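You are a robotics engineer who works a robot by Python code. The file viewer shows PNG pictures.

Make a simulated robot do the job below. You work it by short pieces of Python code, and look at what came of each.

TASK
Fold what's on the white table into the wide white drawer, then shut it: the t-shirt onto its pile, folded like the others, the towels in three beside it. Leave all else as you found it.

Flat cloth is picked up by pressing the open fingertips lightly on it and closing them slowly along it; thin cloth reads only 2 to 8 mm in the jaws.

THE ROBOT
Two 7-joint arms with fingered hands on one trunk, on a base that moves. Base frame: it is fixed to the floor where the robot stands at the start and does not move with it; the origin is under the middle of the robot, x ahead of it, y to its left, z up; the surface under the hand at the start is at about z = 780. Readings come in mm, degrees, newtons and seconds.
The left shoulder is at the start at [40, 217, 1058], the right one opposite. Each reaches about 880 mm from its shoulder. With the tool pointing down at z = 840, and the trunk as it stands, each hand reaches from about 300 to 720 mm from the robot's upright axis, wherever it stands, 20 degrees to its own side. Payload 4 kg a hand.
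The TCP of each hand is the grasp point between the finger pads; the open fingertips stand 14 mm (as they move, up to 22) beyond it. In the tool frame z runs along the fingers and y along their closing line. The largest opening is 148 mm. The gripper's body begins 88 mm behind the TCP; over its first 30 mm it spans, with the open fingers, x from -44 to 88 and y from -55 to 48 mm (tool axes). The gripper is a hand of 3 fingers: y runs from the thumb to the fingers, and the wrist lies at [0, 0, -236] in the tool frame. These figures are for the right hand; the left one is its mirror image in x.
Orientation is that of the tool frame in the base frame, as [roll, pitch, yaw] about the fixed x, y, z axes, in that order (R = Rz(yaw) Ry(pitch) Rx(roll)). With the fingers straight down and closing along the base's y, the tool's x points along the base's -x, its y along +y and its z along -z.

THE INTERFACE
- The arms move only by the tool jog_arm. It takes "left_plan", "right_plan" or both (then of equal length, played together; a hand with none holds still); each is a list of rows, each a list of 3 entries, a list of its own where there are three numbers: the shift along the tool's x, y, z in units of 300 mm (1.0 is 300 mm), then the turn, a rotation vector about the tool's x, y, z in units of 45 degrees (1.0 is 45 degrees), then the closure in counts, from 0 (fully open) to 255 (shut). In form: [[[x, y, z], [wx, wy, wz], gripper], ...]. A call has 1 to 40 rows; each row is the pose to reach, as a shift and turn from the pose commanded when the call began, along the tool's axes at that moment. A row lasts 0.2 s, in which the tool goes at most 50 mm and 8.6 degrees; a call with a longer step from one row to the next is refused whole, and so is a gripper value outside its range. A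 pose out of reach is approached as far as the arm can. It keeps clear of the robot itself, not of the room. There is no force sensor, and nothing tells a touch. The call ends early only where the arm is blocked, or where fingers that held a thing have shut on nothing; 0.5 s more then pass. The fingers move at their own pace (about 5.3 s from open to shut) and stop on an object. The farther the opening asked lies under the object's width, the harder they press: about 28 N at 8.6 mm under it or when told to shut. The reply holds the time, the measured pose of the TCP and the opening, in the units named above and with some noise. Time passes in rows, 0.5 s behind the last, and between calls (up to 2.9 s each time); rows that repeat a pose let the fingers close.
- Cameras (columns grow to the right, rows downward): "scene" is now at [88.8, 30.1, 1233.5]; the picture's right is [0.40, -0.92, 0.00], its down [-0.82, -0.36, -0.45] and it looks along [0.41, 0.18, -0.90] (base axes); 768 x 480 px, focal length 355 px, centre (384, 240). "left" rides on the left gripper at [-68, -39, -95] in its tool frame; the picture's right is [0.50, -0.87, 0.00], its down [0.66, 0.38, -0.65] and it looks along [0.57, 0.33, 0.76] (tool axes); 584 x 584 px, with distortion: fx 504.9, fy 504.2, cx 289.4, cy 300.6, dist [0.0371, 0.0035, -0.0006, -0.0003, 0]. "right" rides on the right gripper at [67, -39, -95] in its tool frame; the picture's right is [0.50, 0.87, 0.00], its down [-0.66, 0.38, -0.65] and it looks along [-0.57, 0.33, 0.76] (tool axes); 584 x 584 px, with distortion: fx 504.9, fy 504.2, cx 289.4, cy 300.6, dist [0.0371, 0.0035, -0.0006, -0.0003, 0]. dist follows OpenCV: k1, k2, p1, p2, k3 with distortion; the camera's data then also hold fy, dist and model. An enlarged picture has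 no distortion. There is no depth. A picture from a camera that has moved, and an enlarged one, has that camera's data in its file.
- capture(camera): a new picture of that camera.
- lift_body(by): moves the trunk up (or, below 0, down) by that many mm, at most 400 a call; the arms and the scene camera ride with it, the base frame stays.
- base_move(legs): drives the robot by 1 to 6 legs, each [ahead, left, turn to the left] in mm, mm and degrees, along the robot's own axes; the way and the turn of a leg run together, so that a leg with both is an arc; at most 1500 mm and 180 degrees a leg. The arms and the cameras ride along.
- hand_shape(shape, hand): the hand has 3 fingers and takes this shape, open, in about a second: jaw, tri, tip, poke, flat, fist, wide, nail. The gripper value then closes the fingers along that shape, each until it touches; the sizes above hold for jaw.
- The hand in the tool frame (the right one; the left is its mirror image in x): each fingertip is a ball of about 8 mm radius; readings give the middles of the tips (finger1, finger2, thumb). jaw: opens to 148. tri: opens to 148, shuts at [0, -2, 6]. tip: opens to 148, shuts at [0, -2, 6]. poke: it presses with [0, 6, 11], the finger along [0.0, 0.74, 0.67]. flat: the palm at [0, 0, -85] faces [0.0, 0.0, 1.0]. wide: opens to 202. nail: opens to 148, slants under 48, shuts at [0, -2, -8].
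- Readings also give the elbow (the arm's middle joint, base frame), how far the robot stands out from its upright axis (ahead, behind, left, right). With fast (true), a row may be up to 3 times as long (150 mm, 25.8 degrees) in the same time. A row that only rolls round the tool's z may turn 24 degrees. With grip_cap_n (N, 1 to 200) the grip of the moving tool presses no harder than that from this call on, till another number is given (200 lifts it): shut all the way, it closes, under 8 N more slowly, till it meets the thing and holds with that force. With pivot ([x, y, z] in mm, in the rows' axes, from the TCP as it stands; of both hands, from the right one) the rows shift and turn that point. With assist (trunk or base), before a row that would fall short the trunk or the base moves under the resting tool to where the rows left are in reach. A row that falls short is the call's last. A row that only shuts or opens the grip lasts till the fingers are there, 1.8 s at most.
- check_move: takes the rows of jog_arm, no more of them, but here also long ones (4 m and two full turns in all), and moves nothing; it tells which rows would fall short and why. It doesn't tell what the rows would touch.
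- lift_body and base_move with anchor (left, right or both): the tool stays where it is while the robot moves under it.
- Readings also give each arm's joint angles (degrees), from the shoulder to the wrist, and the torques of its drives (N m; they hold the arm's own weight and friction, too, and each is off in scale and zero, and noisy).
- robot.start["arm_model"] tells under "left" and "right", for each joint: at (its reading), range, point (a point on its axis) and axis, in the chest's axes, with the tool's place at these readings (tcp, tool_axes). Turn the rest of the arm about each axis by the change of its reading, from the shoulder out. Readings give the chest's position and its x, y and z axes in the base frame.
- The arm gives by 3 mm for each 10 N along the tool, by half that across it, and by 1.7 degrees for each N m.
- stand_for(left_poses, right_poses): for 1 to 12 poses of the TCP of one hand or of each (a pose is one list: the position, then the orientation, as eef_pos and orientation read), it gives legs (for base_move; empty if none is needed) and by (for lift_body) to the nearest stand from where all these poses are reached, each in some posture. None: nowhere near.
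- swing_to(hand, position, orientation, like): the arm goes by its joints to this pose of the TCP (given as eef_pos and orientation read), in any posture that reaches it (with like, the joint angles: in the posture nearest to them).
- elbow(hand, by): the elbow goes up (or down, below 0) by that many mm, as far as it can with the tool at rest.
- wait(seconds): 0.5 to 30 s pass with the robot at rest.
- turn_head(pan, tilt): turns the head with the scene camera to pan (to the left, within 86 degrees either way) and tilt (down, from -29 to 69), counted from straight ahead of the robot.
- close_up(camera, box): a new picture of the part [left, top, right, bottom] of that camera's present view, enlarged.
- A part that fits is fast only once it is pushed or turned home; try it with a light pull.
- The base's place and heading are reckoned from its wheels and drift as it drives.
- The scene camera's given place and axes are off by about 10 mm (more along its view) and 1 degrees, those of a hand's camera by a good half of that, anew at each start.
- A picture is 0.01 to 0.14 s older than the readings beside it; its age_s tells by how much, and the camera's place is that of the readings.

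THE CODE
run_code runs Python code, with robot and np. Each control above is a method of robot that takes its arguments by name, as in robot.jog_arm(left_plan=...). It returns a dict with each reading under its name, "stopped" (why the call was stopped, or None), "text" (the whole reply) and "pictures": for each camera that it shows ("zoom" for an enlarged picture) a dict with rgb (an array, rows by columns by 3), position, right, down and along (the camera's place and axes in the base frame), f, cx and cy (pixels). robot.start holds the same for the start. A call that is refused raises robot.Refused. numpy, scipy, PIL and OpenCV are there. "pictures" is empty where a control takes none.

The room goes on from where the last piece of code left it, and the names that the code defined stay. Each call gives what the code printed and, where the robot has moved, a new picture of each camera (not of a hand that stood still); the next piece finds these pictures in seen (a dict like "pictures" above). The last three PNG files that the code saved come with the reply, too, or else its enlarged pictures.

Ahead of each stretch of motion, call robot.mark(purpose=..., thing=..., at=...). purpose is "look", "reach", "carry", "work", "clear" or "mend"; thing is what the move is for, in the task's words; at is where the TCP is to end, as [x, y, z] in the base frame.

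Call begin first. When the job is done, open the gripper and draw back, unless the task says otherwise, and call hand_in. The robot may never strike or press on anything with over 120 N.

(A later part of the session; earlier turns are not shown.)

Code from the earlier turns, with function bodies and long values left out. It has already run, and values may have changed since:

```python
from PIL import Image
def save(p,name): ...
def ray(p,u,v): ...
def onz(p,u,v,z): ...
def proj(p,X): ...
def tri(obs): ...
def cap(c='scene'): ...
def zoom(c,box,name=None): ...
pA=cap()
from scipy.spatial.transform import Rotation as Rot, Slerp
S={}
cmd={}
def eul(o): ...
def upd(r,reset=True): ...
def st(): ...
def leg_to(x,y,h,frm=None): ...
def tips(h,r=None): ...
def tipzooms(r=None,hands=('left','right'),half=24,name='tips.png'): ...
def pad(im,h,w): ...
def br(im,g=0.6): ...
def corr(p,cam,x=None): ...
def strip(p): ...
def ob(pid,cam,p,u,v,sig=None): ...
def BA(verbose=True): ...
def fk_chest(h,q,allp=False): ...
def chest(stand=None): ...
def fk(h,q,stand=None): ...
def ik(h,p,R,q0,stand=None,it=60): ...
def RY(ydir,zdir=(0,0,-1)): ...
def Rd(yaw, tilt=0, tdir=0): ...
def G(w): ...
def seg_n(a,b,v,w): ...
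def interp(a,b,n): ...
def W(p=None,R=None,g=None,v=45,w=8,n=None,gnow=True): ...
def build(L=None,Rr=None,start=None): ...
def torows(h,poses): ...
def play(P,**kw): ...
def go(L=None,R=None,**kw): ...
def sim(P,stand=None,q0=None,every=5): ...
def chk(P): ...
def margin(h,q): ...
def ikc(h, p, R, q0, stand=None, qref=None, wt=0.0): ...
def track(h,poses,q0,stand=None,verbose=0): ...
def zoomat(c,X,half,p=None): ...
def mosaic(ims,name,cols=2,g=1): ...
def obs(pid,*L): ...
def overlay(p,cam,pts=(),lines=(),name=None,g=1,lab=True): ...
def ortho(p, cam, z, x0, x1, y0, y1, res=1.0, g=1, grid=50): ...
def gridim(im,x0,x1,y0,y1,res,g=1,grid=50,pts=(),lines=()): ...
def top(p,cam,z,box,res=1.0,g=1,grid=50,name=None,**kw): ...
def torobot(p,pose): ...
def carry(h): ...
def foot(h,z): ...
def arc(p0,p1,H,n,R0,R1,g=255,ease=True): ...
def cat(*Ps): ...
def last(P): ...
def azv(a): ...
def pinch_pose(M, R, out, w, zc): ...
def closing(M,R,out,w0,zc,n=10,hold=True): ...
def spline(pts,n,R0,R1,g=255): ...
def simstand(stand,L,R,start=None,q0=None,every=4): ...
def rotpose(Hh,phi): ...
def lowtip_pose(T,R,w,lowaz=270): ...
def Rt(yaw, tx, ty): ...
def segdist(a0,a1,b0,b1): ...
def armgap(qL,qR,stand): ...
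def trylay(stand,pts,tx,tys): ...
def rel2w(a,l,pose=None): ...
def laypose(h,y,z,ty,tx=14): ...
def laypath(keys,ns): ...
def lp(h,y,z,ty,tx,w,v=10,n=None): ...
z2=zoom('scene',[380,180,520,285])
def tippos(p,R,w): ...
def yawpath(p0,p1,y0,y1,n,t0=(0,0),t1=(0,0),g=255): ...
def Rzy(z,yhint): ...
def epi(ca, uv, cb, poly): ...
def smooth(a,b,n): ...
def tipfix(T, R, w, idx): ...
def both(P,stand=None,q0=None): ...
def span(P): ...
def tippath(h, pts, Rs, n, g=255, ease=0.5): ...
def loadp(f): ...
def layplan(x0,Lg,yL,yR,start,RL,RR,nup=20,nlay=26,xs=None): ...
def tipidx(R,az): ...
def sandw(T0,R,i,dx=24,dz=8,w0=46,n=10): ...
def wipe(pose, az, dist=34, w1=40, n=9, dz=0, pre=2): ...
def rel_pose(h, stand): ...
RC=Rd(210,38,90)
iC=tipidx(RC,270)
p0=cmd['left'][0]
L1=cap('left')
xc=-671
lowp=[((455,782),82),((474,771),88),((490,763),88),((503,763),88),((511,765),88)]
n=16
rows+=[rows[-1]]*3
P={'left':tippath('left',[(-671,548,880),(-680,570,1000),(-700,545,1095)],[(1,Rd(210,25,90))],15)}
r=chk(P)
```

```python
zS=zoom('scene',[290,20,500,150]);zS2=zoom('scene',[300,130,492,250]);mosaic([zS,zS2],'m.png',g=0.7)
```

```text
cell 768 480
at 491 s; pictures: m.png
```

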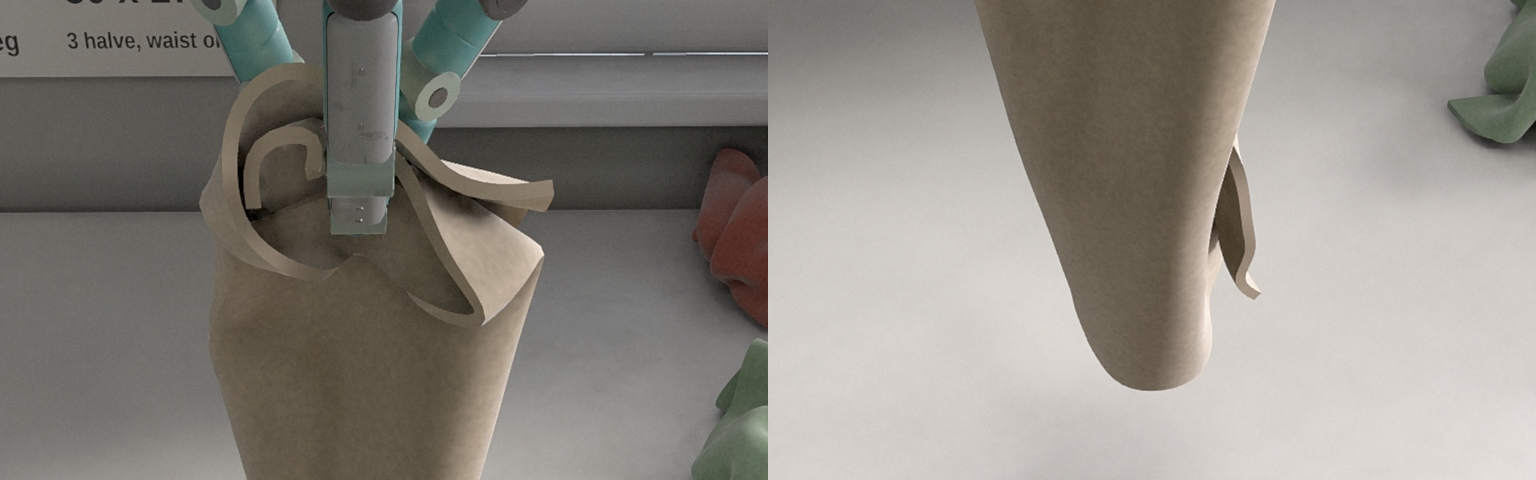

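```python
robot.mark(purpose='carry',thing='beige towel',at=[50,445,612])
upd(robot.base_move(legs=[leg_to(-425,232,0)]));print(S['robot x, y, heading'])
sc=cap('scene');top(sc,'scene',583,(-150,420,-200,650),1.0,name='top.png')
```

```text
[-427.8, 242.7, 3.5]
at 496 s; pictures: scene, right, left, top.png
```

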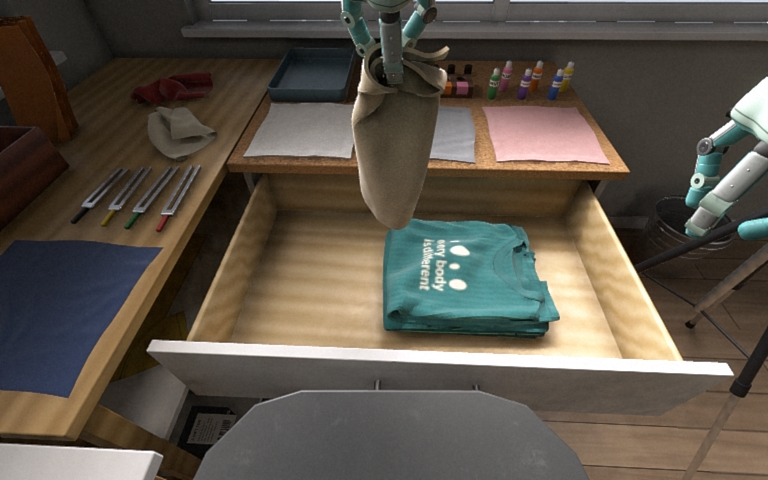

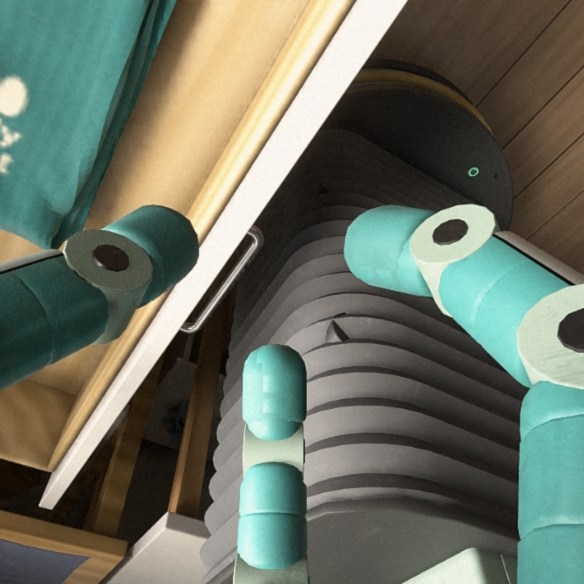

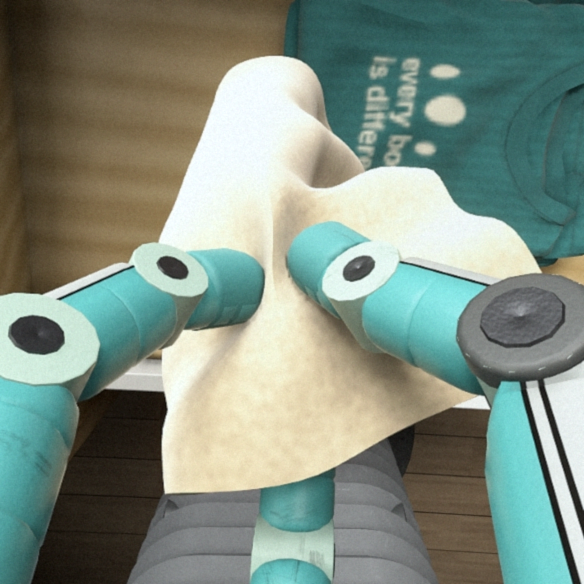

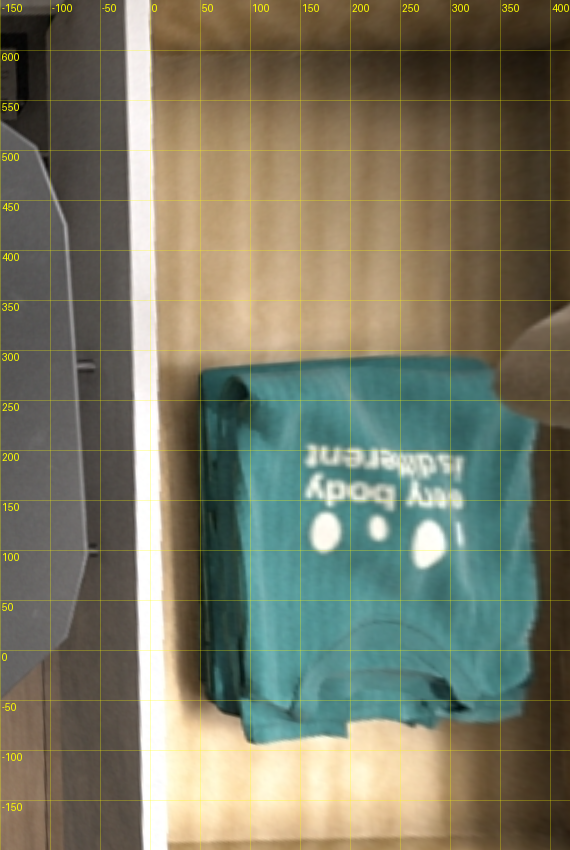

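```python
cs=corr(sc,'scene')
print('cork lip',onz(cs,240,165,780),onz(cs,340,166,780),'front inner top',onz(cs,200,342,754),onz(cs,350,348,754),'left wall floor',onz(cs,232,335,583),onz(cs,277,218,583),'pile',onz(cs,384,330,590),onz(cs,384,245,640))
yT=440
pts=[(200,380,1060),(275,yT,960),(283,yT,872),(255,yT,830),(200,yT,775),(140,yT,712),(85,yT,655),(45,yT,622)]
P={'left':tippath('left',pts,[(0.3,Rd(120,25,0)),(1,Rd(120,14,0))],34)};both(P);r=chk(P)
```

```text
cork lip [333.5 623.8 780. ] [342.2 396.2 780. ] front inner top [-79.4 551.5 754. ] [-74.5 320.3 754. ] left wall floor [ 17.2 593.7 583. ] [365.1 593.9 583. ] pile [ 44.7 278.6 590. ] [234.6 291.  640. ]
left err 0 margin 22 [82, 35, -117, 107, -142, 69, 3] | 
every row is in reach
left fingertips at the last pose, as now bent (base frame): [[44.0, 451.0, 622.0], [32.0, 433.0, 617.0], [51.0, 430.0, 623.0]]
at 499 s; pictures: scene
```

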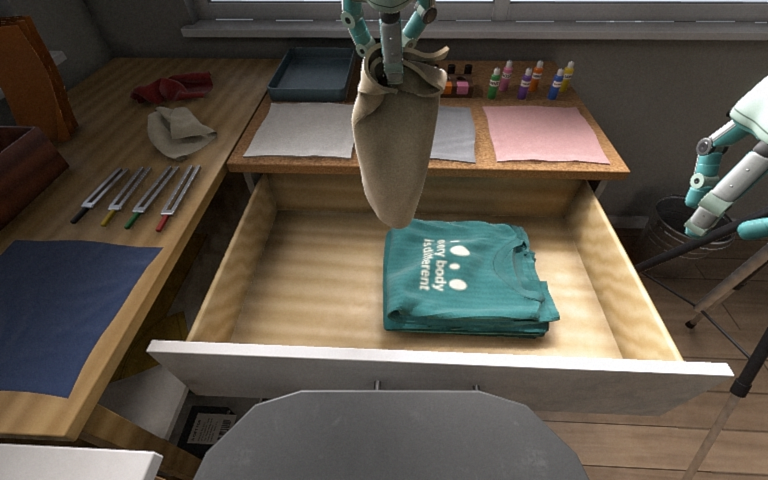

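```python
P={'left':tippath('left',[(200,380,1060),(262,yT,965),(275,yT,890)],[(1,Rd(120,25,0))],15)};play(P)
```

```text
left: at [273.5 440.2 894.5] err [ 1.   0.2 -0.9] 0.2deg width 5.9 q [106.0, 21.0, -112.0, 66.0, -107.0, 73.0, -38.0]
at 503 s; pictures: scene, left
```

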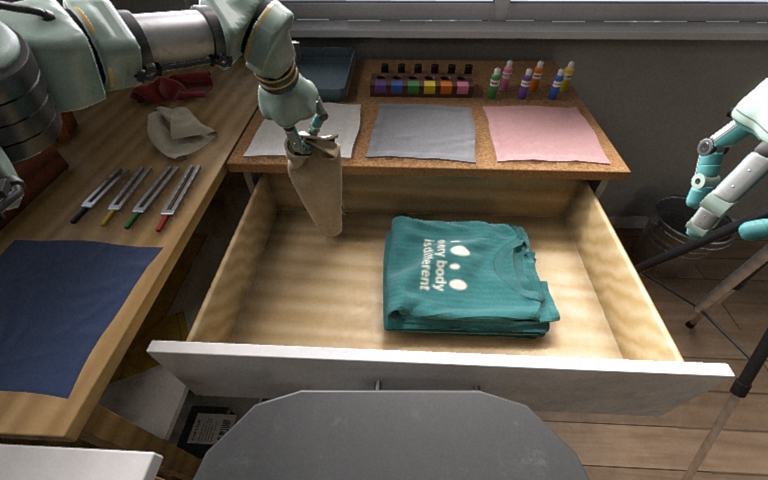

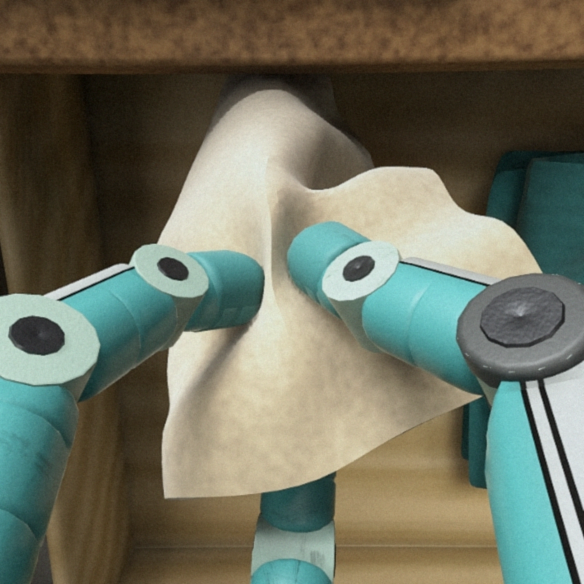

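```python
P={'left':tippath('left',[(268,yT,858),(240,yT,822),(195,yT,775),(140,yT,715),(85,yT,655),(42,yT,620)],[(1,Rd(120,14,0))],18)};play(P)
zS=zoom('scene',[200,200,440,350]);save(zS,'a.png')
```

```text
left: at [ 41.8 440.2 625.1] err [ 1.3  0.2 -0.7] 0.2deg width 5.9 q [85.0, 34.0, -123.0, 108.0, -142.0, 65.0, 9.0]
at 509 s; pictures: scene, left, a.png
```

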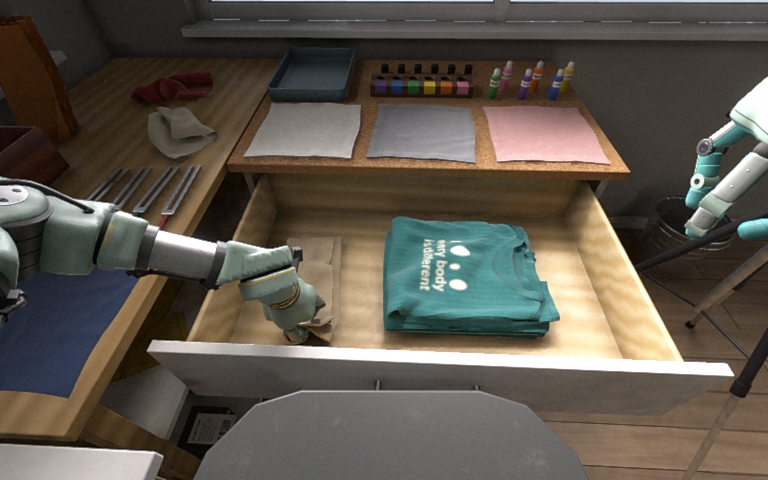

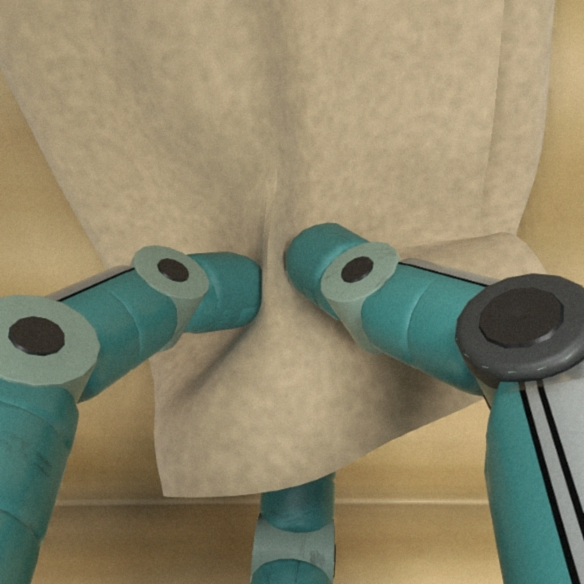

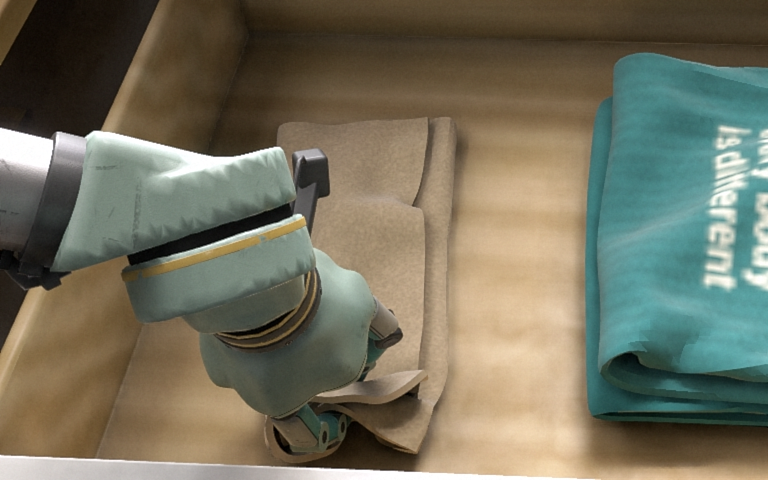

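```python
upd(dict(S))
def wipe2(pose,az,R1=None,dist=25,w1=45,n=10,dz=0,pre=2):
    # open while the trailing fingertips (one or two) stroke toward azimuth az
    p,R,g=pose;R1=R1 or R;sl=Slerp([0,1],Rot.concatenate([R,R1]))
    d=(tippos(np.zeros(3),R,50)-R.apply([0,0,6]))@azv(az);ii=np.where(d<d.min()+12)[0]
    T=tippos(p,R,4)[ii].mean(0);out=[]
    for k in range(1,n+1):
        s=max(0,(k-pre)/(n-pre));w=4+(w1-4)*min(1,max(0,(k-1.5)/(n-2.5)));Rk=sl(k/n)
        out.append((T+azv(az)*dist*s+[0,0,dz*min(1,2*k/n)]-tippos(np.zeros(3),Rk,w)[ii].mean(0),Rk,G(w1)))
    return out
Wp={'left':wipe2((*cmd['left'],255),180,Rd(120,4,0),dist=28,w1=42,dz=-12)};print(Wp['left'][-1][0])
e=Wp['left'][-1][0]
Up=build([W(e+[-2,0,50],Rd(120,2,0),v=14),W([30,450,850],Rd(120,8,0),v=40)],None,start=last(Wp))
r=chk(cat(Wp,Up))
if 'every row' in r['text']:
    robot.mark(purpose='clear',thing='beige towel',at=[30,450,850]);play(cat(Wp,Up),grip_cap_n=200)
    zS=zoom('scene',[200,200,440,350]);save(zS,'a.png')
```

```text
[  5.2 440.2 613.5]
every row is in reach
left fingertips at the last pose, as now bent (base frame): [[28.0, 460.0, 845.0], [16.0, 442.0, 841.0], [36.0, 440.0, 845.0]]
left: at [ 30.4 449.6 849.7] err [ 0.4 -0.4 -0.3] 0.4deg width 41.8 q [114.0, 39.0, -117.0, 116.0, -110.0, 83.0, -14.0]
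at 514 s; pictures: scene, left, a.png
```

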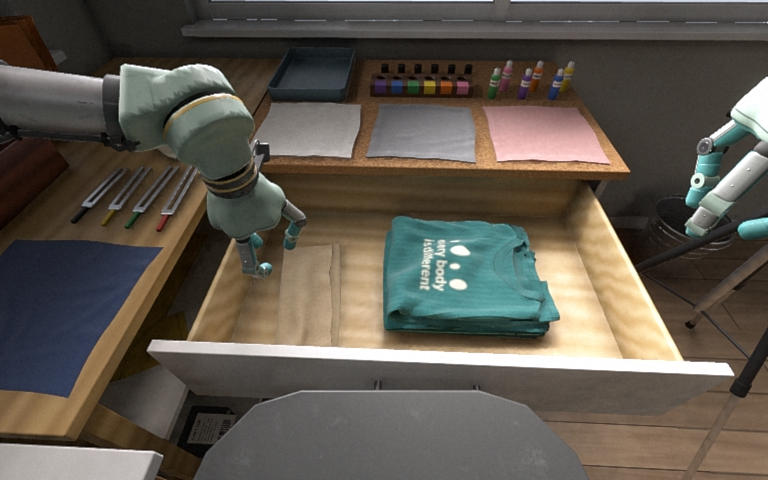

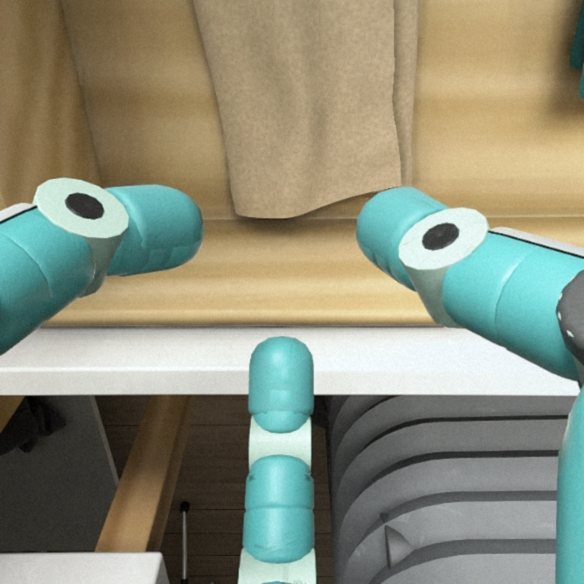

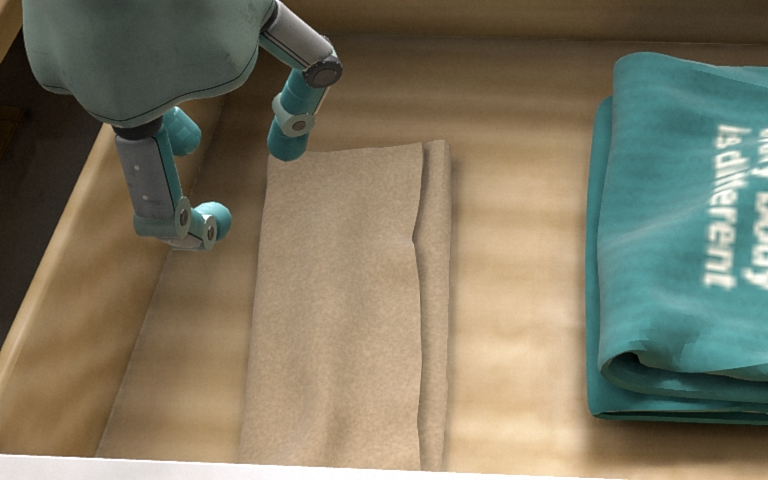

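```python
sc=cap('scene');L1=cap('left')
mosaic([top(zS,'scene',590,(-100,380,260,620),0.7,grid=50),top(L1,'left',590,(-100,380,260,620),0.7,grid=50)],'m.png')
im=Image.fromarray(br(pA['rgb'],0.7)).crop((500,215,680,310)).resize((1080,570),Image.LANCZOS)
mosaic([br(z2['rgb'],0.7),np.array(im)],'a.png',cols=1)
```

```text
cell 686 515
cell 1080 570
at 514 s; pictures: m.png, a.png
```

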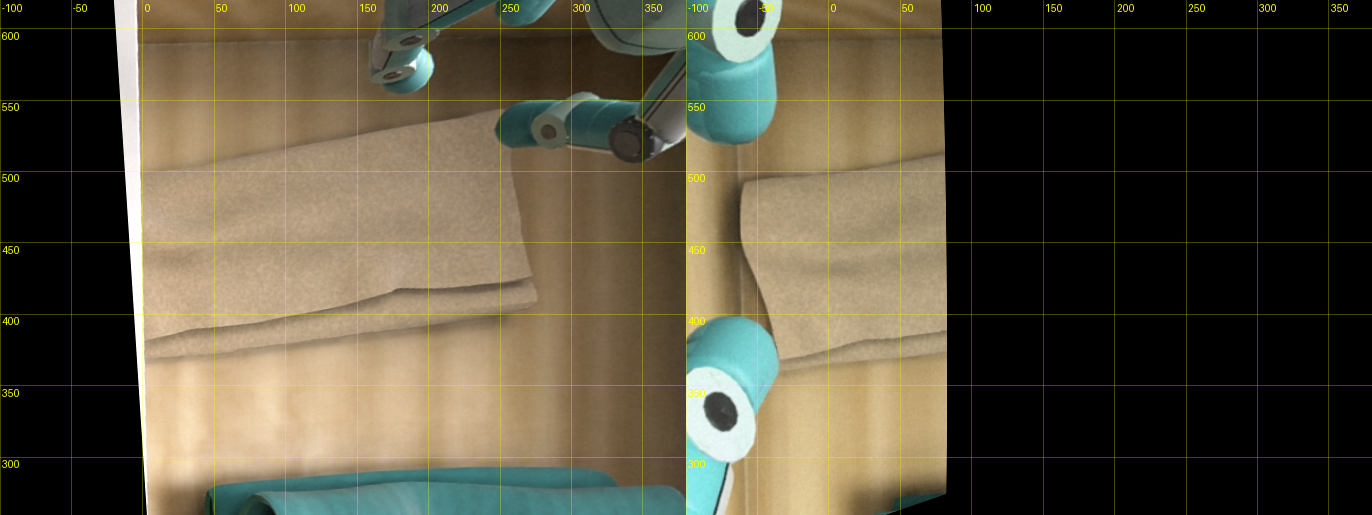

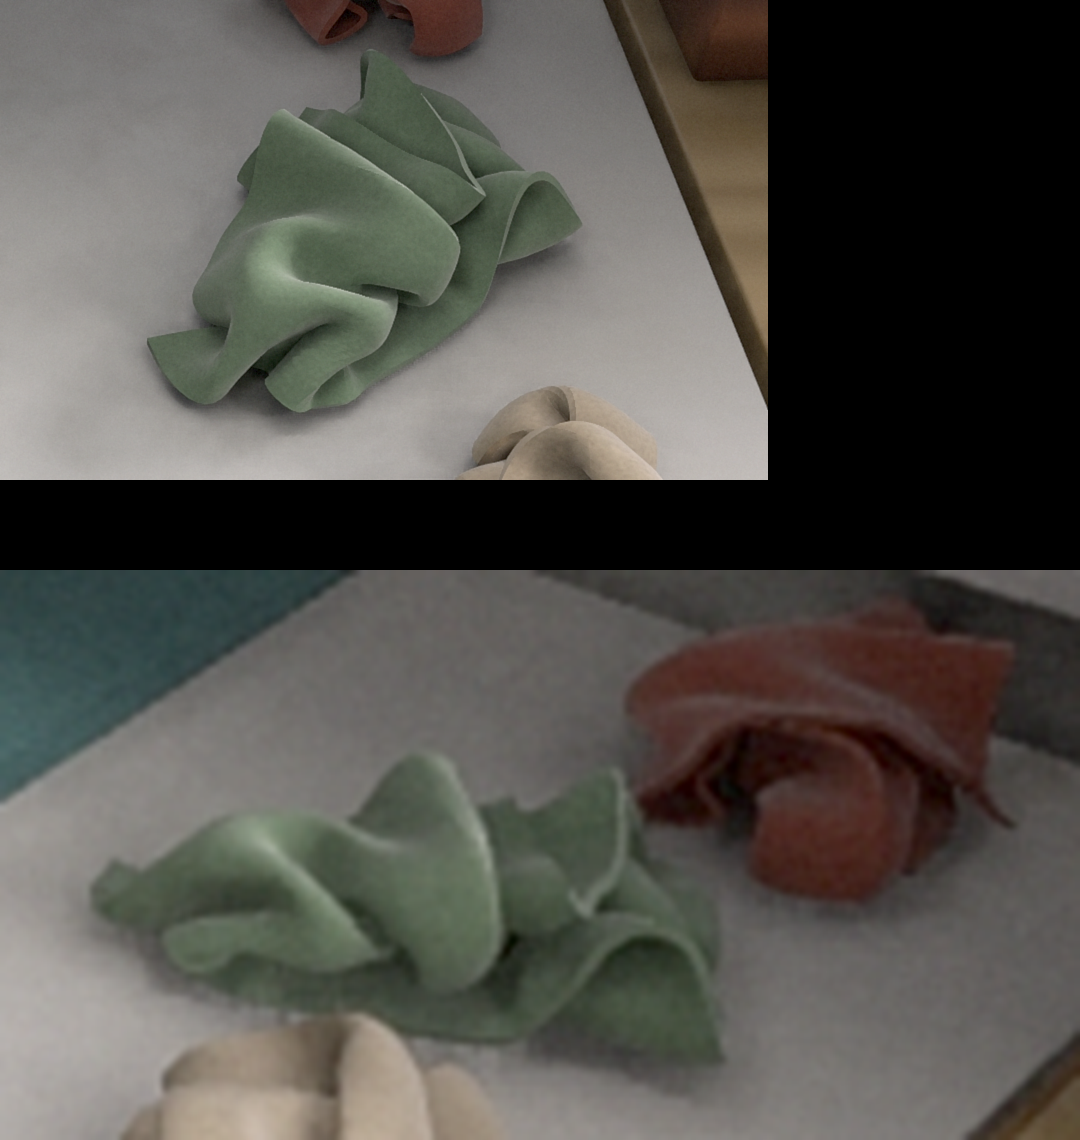

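```python
c0=np.array([115,453.]);c1=np.array([168,440.])
robot.mark(purpose='carry',thing='beige towel',at=[*c1.tolist(),604])
go([W([*c0,650],Rd(156),G(62),v=40),W([*c0,612],v=14),W([*c0,603.5],v=5),W(n=1),W([*c1,603.5],Rd(149),v=10),W([c1[0]-4,c1[1],650],v=20)])
robot.mark(purpose='clear',thing='beige towel',at=[20,520,1000])
go([W([20,520,1000],Rd(150),v=48)])
sc=cap('scene');zS=zoom('scene',[200,200,440,350]);top(zS,'scene',590,(-100,380,260,620),0.7,grid=50,name='top.png')
```

```text
left: at [164.3 439.5 649.1] err [ 0.3 -0.5 -0.9] 0.2deg width 61.0 q [84.0, 18.0, -115.0, 60.0, -103.0, 76.0, -14.0]
left: at [ 21.  518.6 999.8] err [ 1.  -1.4 -0.2] 0.1deg width 61.4 q [131.0, 44.0, -116.0, 101.0, -96.0, 108.0, -17.0]
at 521 s; pictures: scene, left, top.png
```

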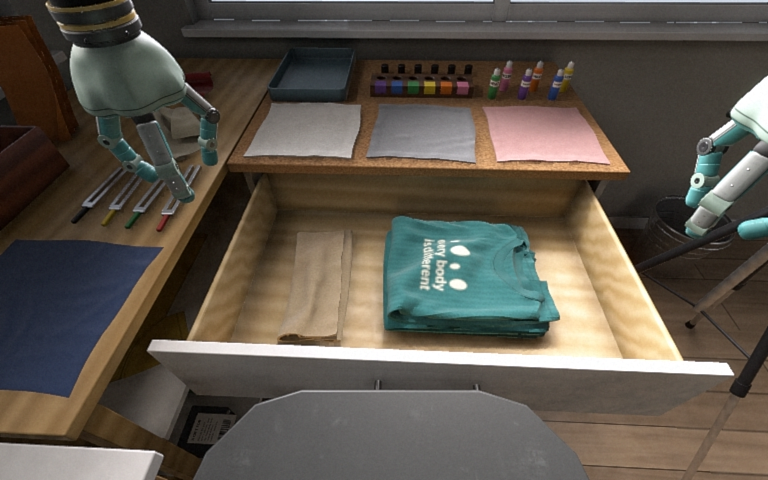

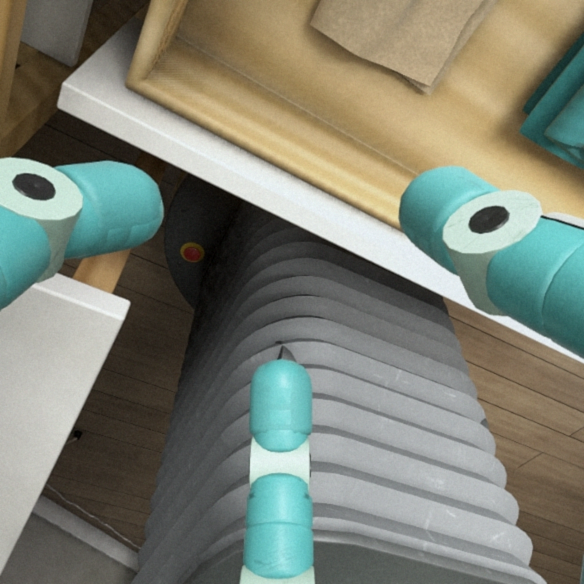

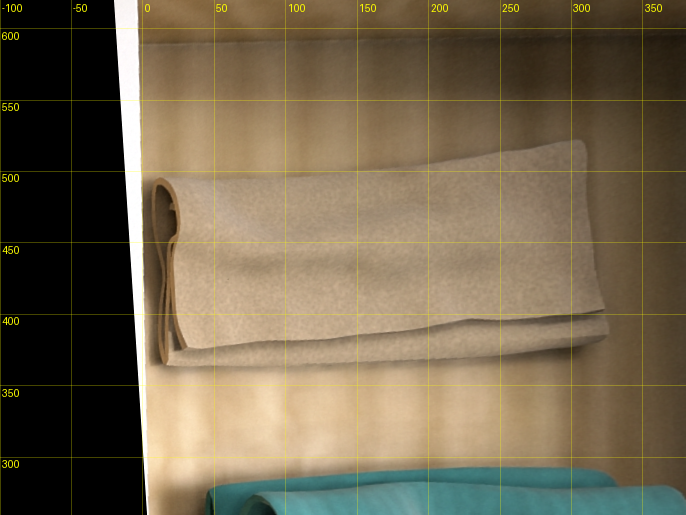

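```python
robot.mark(purpose='reach',thing='green towel',at=[-510,810,810])
upd(robot.base_move(legs=[leg_to(-600,228,88)]));print(S['robot x, y, heading'])
sc=cap('scene');top(sc,'scene',790,(-700,-150,480,1260),1.0,name='top.png',g=0.8)
zG=zoomat('scene',[-410,860,800],55);Image.fromarray(br(zG['rgb'],0.7)).save('a.png')
```

```text
[-604.9, 218.7, 87.9]
at 525 s; pictures: scene, right, left, top.png, a.png
```

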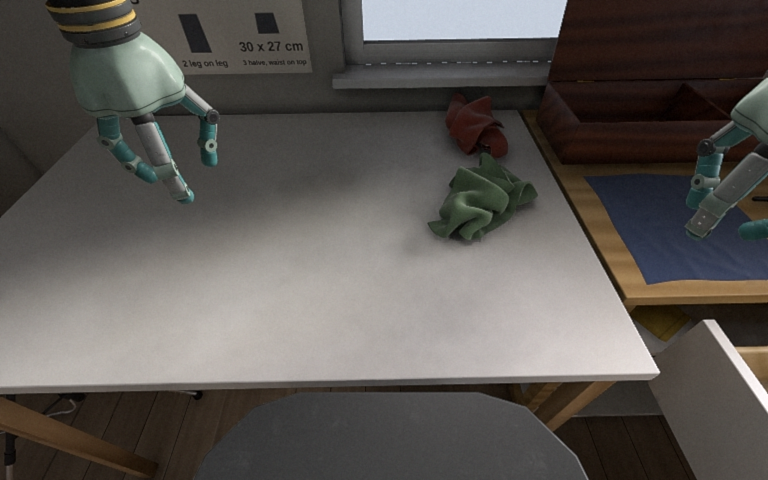

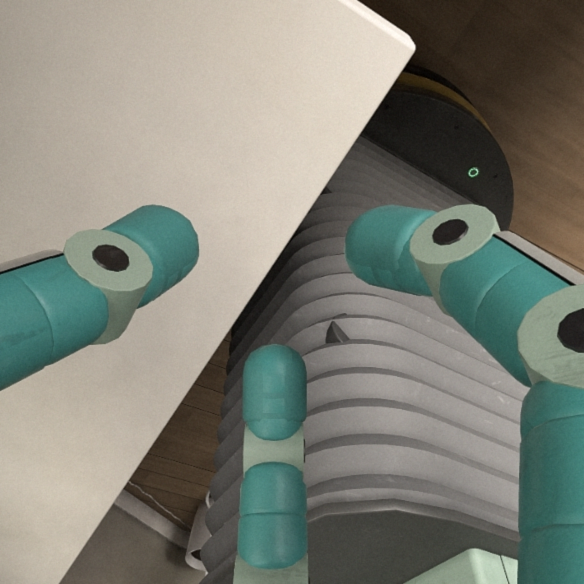

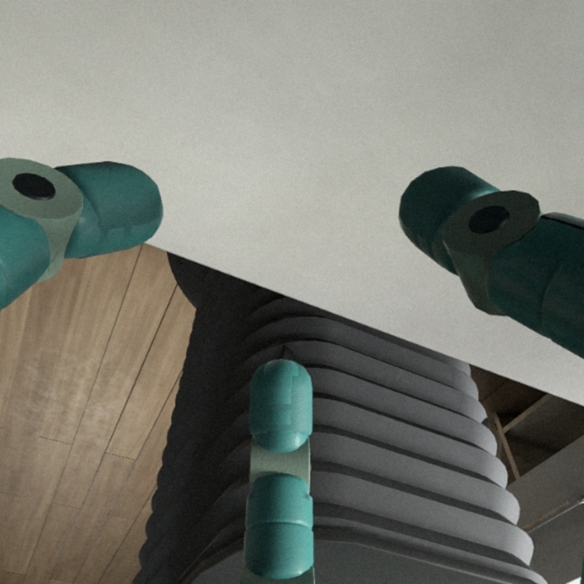

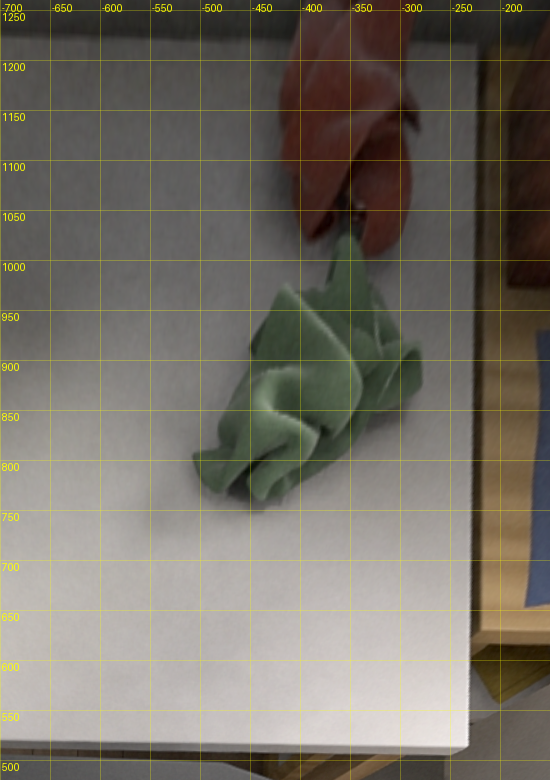

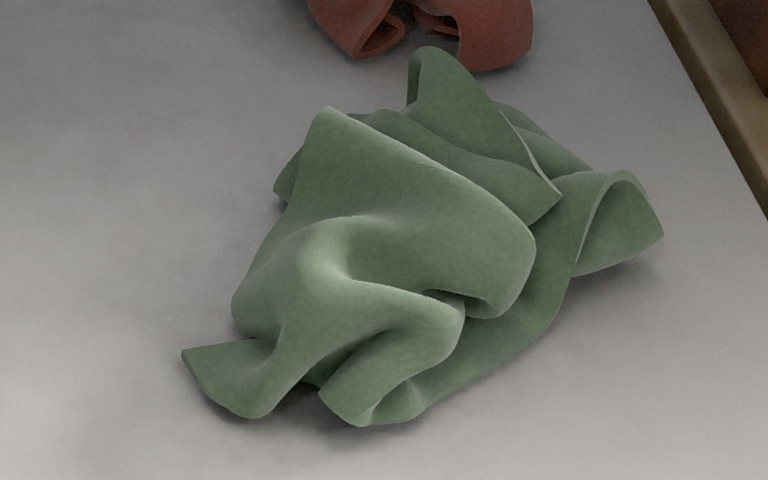

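```python
Rg=Rd(270,22,20)
P=build([W([-565,785,885],Rg,G(50),v=35)],None);both(P);r=chk(P)
if 'every row' in r['text']: play(P)
L1=cap('left');zG=zoomat('scene',[-450,820,800],45);mosaic([zG,L1],'m.png',g=0.7)
```

```text
left err 0 margin 35 [101, 19, -99, 85, -99, 75, 46] | 
every row is in reach
left fingertips at the last pose, as now bent (base frame): [[-594.0, 767.0, 866.0], [-531.0, 764.0, 890.0], [-564.0, 824.0, 885.0]]
left: at [-564.3  785.   885.5] err [0.7 0.  0.5] 0.2deg width 50.0 q [102.0, 19.0, -99.0, 87.0, -99.0, 75.0, 47.0]
cell 768 584
at 528 s; pictures: scene, left, m.png
```

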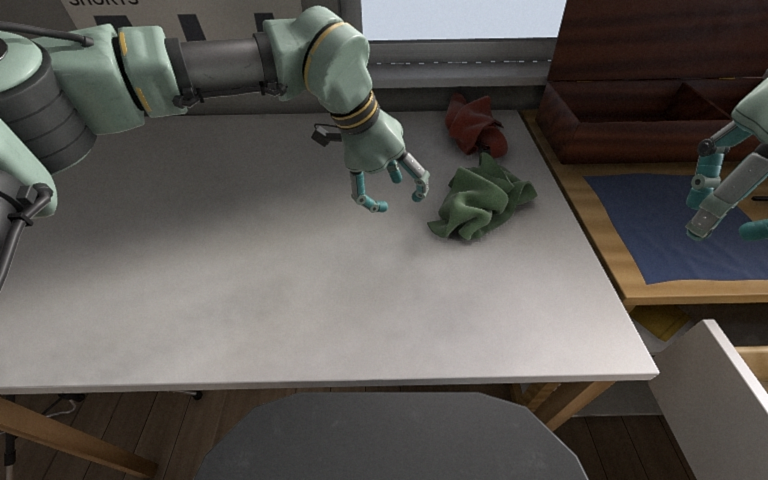

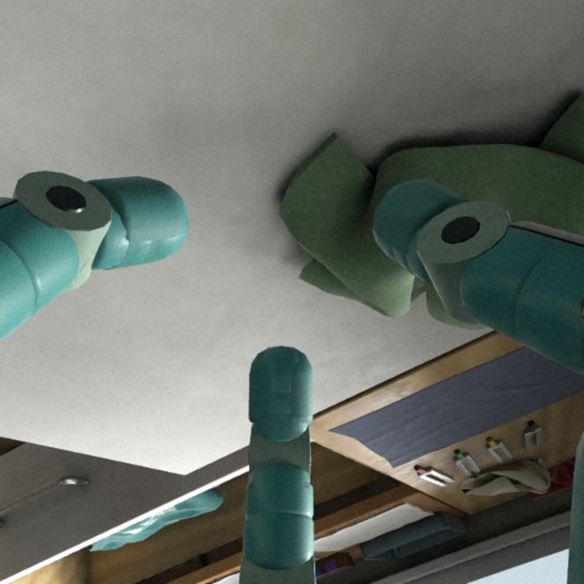

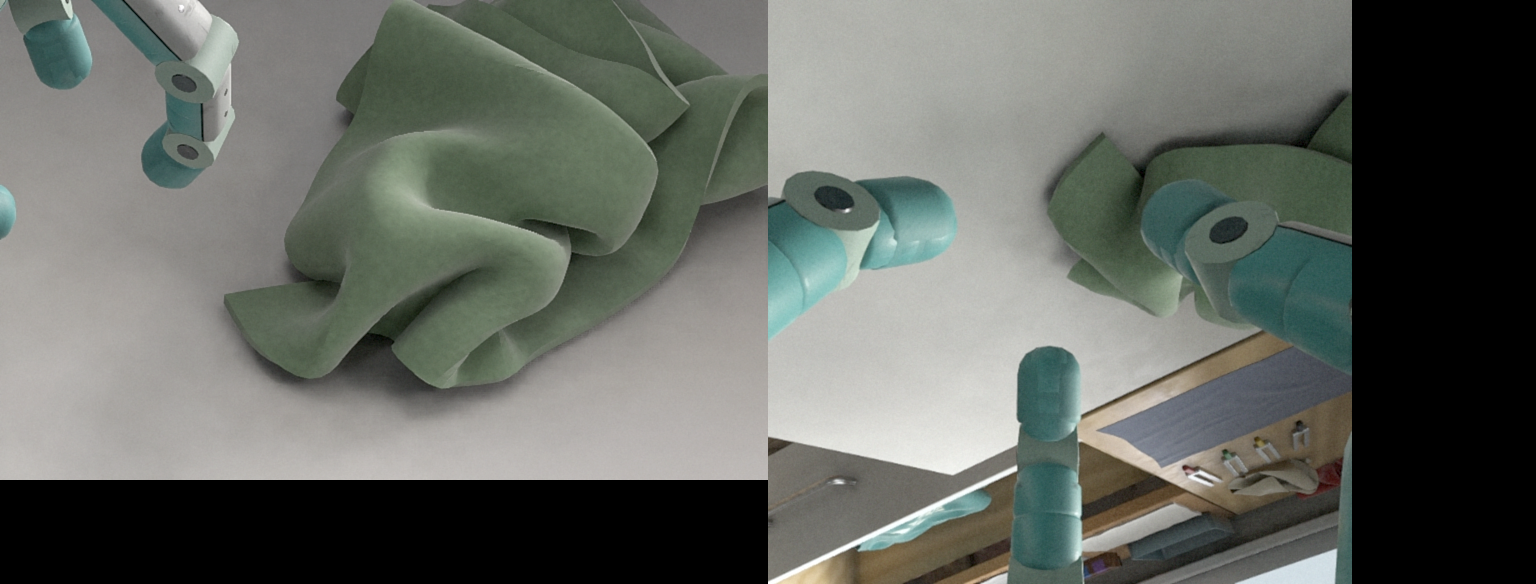

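```python
zL=zoom('left',[250,100,430,280]);cz=corr(zG,'scene');cl=corr(L1,'left')
print('corner',tri([(cz,224,297),(cl,334,132)]))
h1=[(224,297),(280,285),(340,281)];h2=[(224,297),(245,340),(285,370),(320,378),(350,345),(400,300)]
for uv in [(352,150),(372,175)]: print('hem1',epi(cl,uv,cz,h1))
for uv in [(315,152),(295,176),(280,208),(295,240)]: print('hem2',epi(cl,uv,cz,h2))
Image.fromarray(br(zL['rgb'],0.55)).save('a.png')
```

```text
corner (array([-505.1,  814.8,  780.6]), [0.5, 0.5])
hem1 (array([-489.3,  818.1,  780.5]), np.float64(0.7571744175575053))
hem1 (array([-467.4,  820.8,  780.4]), np.float64(0.4954862883108277))
hem2 (array([-505. ,  803.9,  785.4]), np.float64(0.3046318760348261))
hem2 (array([-504.7,  791.5,  791.2]), np.float64(0.30534275490628826))
hem2 (array([-483. ,  774.8,  782.1]), np.float64(0.18562520672071914))
hem2 (array([-470.9,  773.2,  794.4]), np.float64(0.02570688824354943))
at 528 s; pictures: a.png
```

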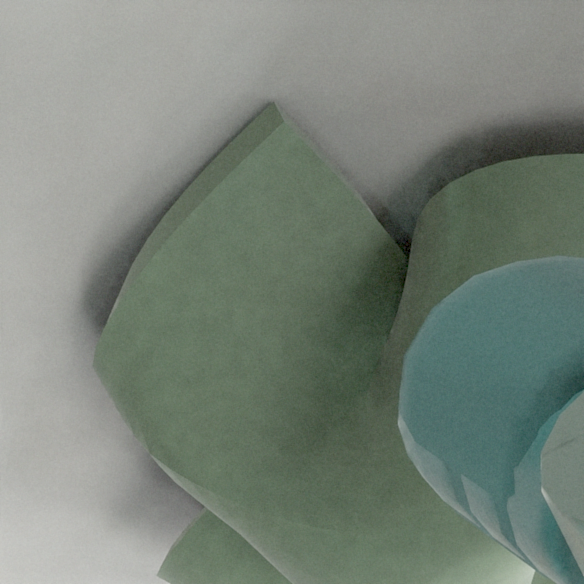

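```python
zG=zoomat('scene',[-350,880,810],40);Image.fromarray(br(zG['rgb'],0.7)).save('a.png')
cA=corr(pA,'scene');cz2=corr(z2,'scene')
print(tri([(cz2,485,194),(cA,500+582/6,215+(915-570)/6)]), tri([(cz2,582,224),(cA,500+722/6,215+(1060-570)/6)]))
```

```text
(array([-346.4,  866.7,  822.3]), [1.4, 1.4]) (array([-288.5,  877.3,  785.6]), [2.4, 2.4])
at 528 s; pictures: a.png
```

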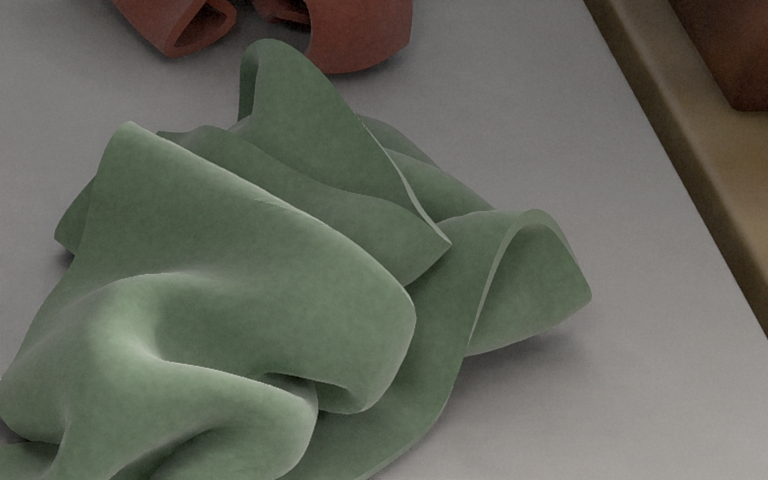

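```python
G3=np.array([-340,861,822.]);Rg=Rd(255,35,135);pre=G3-Rg.apply([0,0,80])
robot.mark(purpose='reach',thing='green towel',at=G3.tolist())
P=build([W([-800,680,980],Rd(262,20,0),v=30)],[W(pre,Rg,G(46),v=30)]);both(P);r=chk(P)
if 'every row' in r['text']: play(P)
R1=cap('right');zG=zoomat('scene',G3,40);zR=zoomat('right',G3,110);mosaic([zG,zR],'m.png',g=0.6)
```

```text
left err 0 margin 38 [117, 54, -101, 106, -89, 97, 16] | right err 0 margin 31 [81, 53, -70, 87, -111, 81, 22] | gap 411
every row is in reach
left fingertips at the last pose, as now bent (base frame): [[-826.0, 667.0, 965.0], [-774.0, 658.0, 984.0], [-794.0, 712.0, 977.0]]
right fingertips at the last pose, as now bent (base frame): [[-293.0, 814.0, 867.0], [-335.0, 822.0, 891.0], [-301.0, 856.0, 891.0]]
left: at [-801.5  679.2  980.4] err [-1.5 -0.8  0.4] 0.2deg width 50.0 q [118.0, 54.0, -101.0, 107.0, -89.0, 97.0, 16.0]
right: at [-307.9  828.   888.3] err [-0.3 -0.6  0.8] 0.3deg width 45.1 q [77.0, 53.0, -64.0, 88.0, -114.0, 85.0, 20.0]
cell 768 584
at 531 s; pictures: scene, right, left, m.png
```

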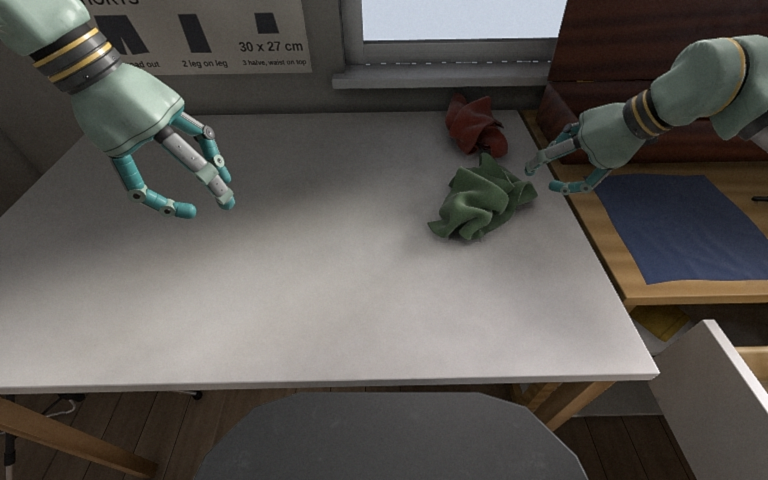

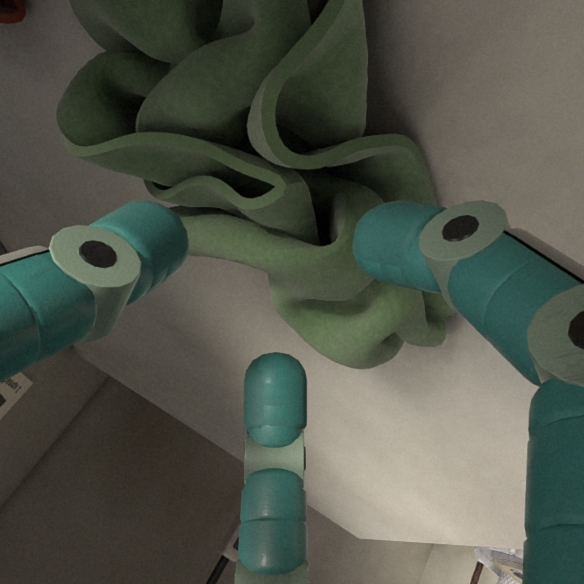

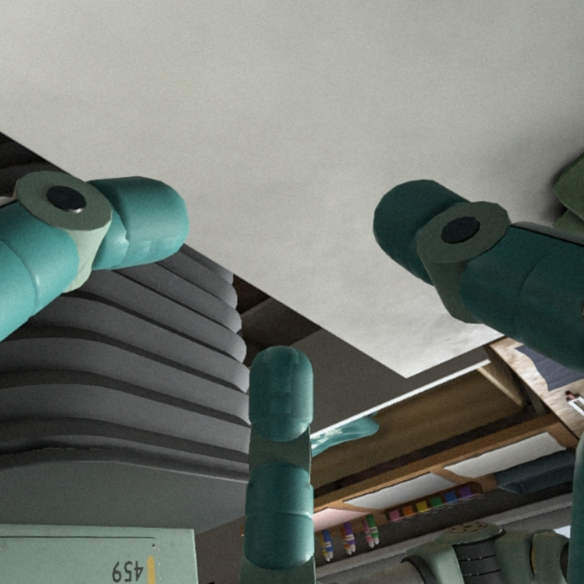

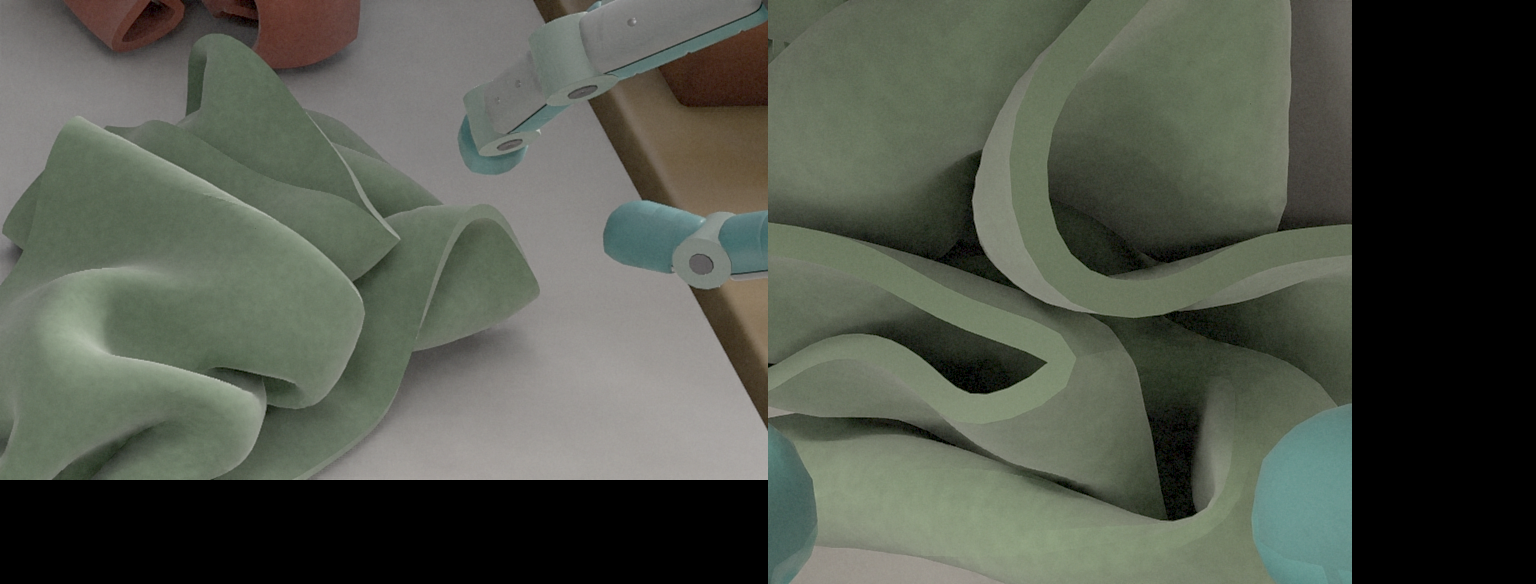

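```python
zG=zoom('scene',[500,172,548,212]);zR=zoom('right',[250,0,410,160]);zL4=zoom('scene',[440,160,488,200])
mosaic([zG,zR,zL4],'m.png',g=0.55)
print(proj(corr(R1,'right'),[-281,871,785]))
```

```text
cell 768 584
[345.6 -83. ]
at 531 s; pictures: m.png
```

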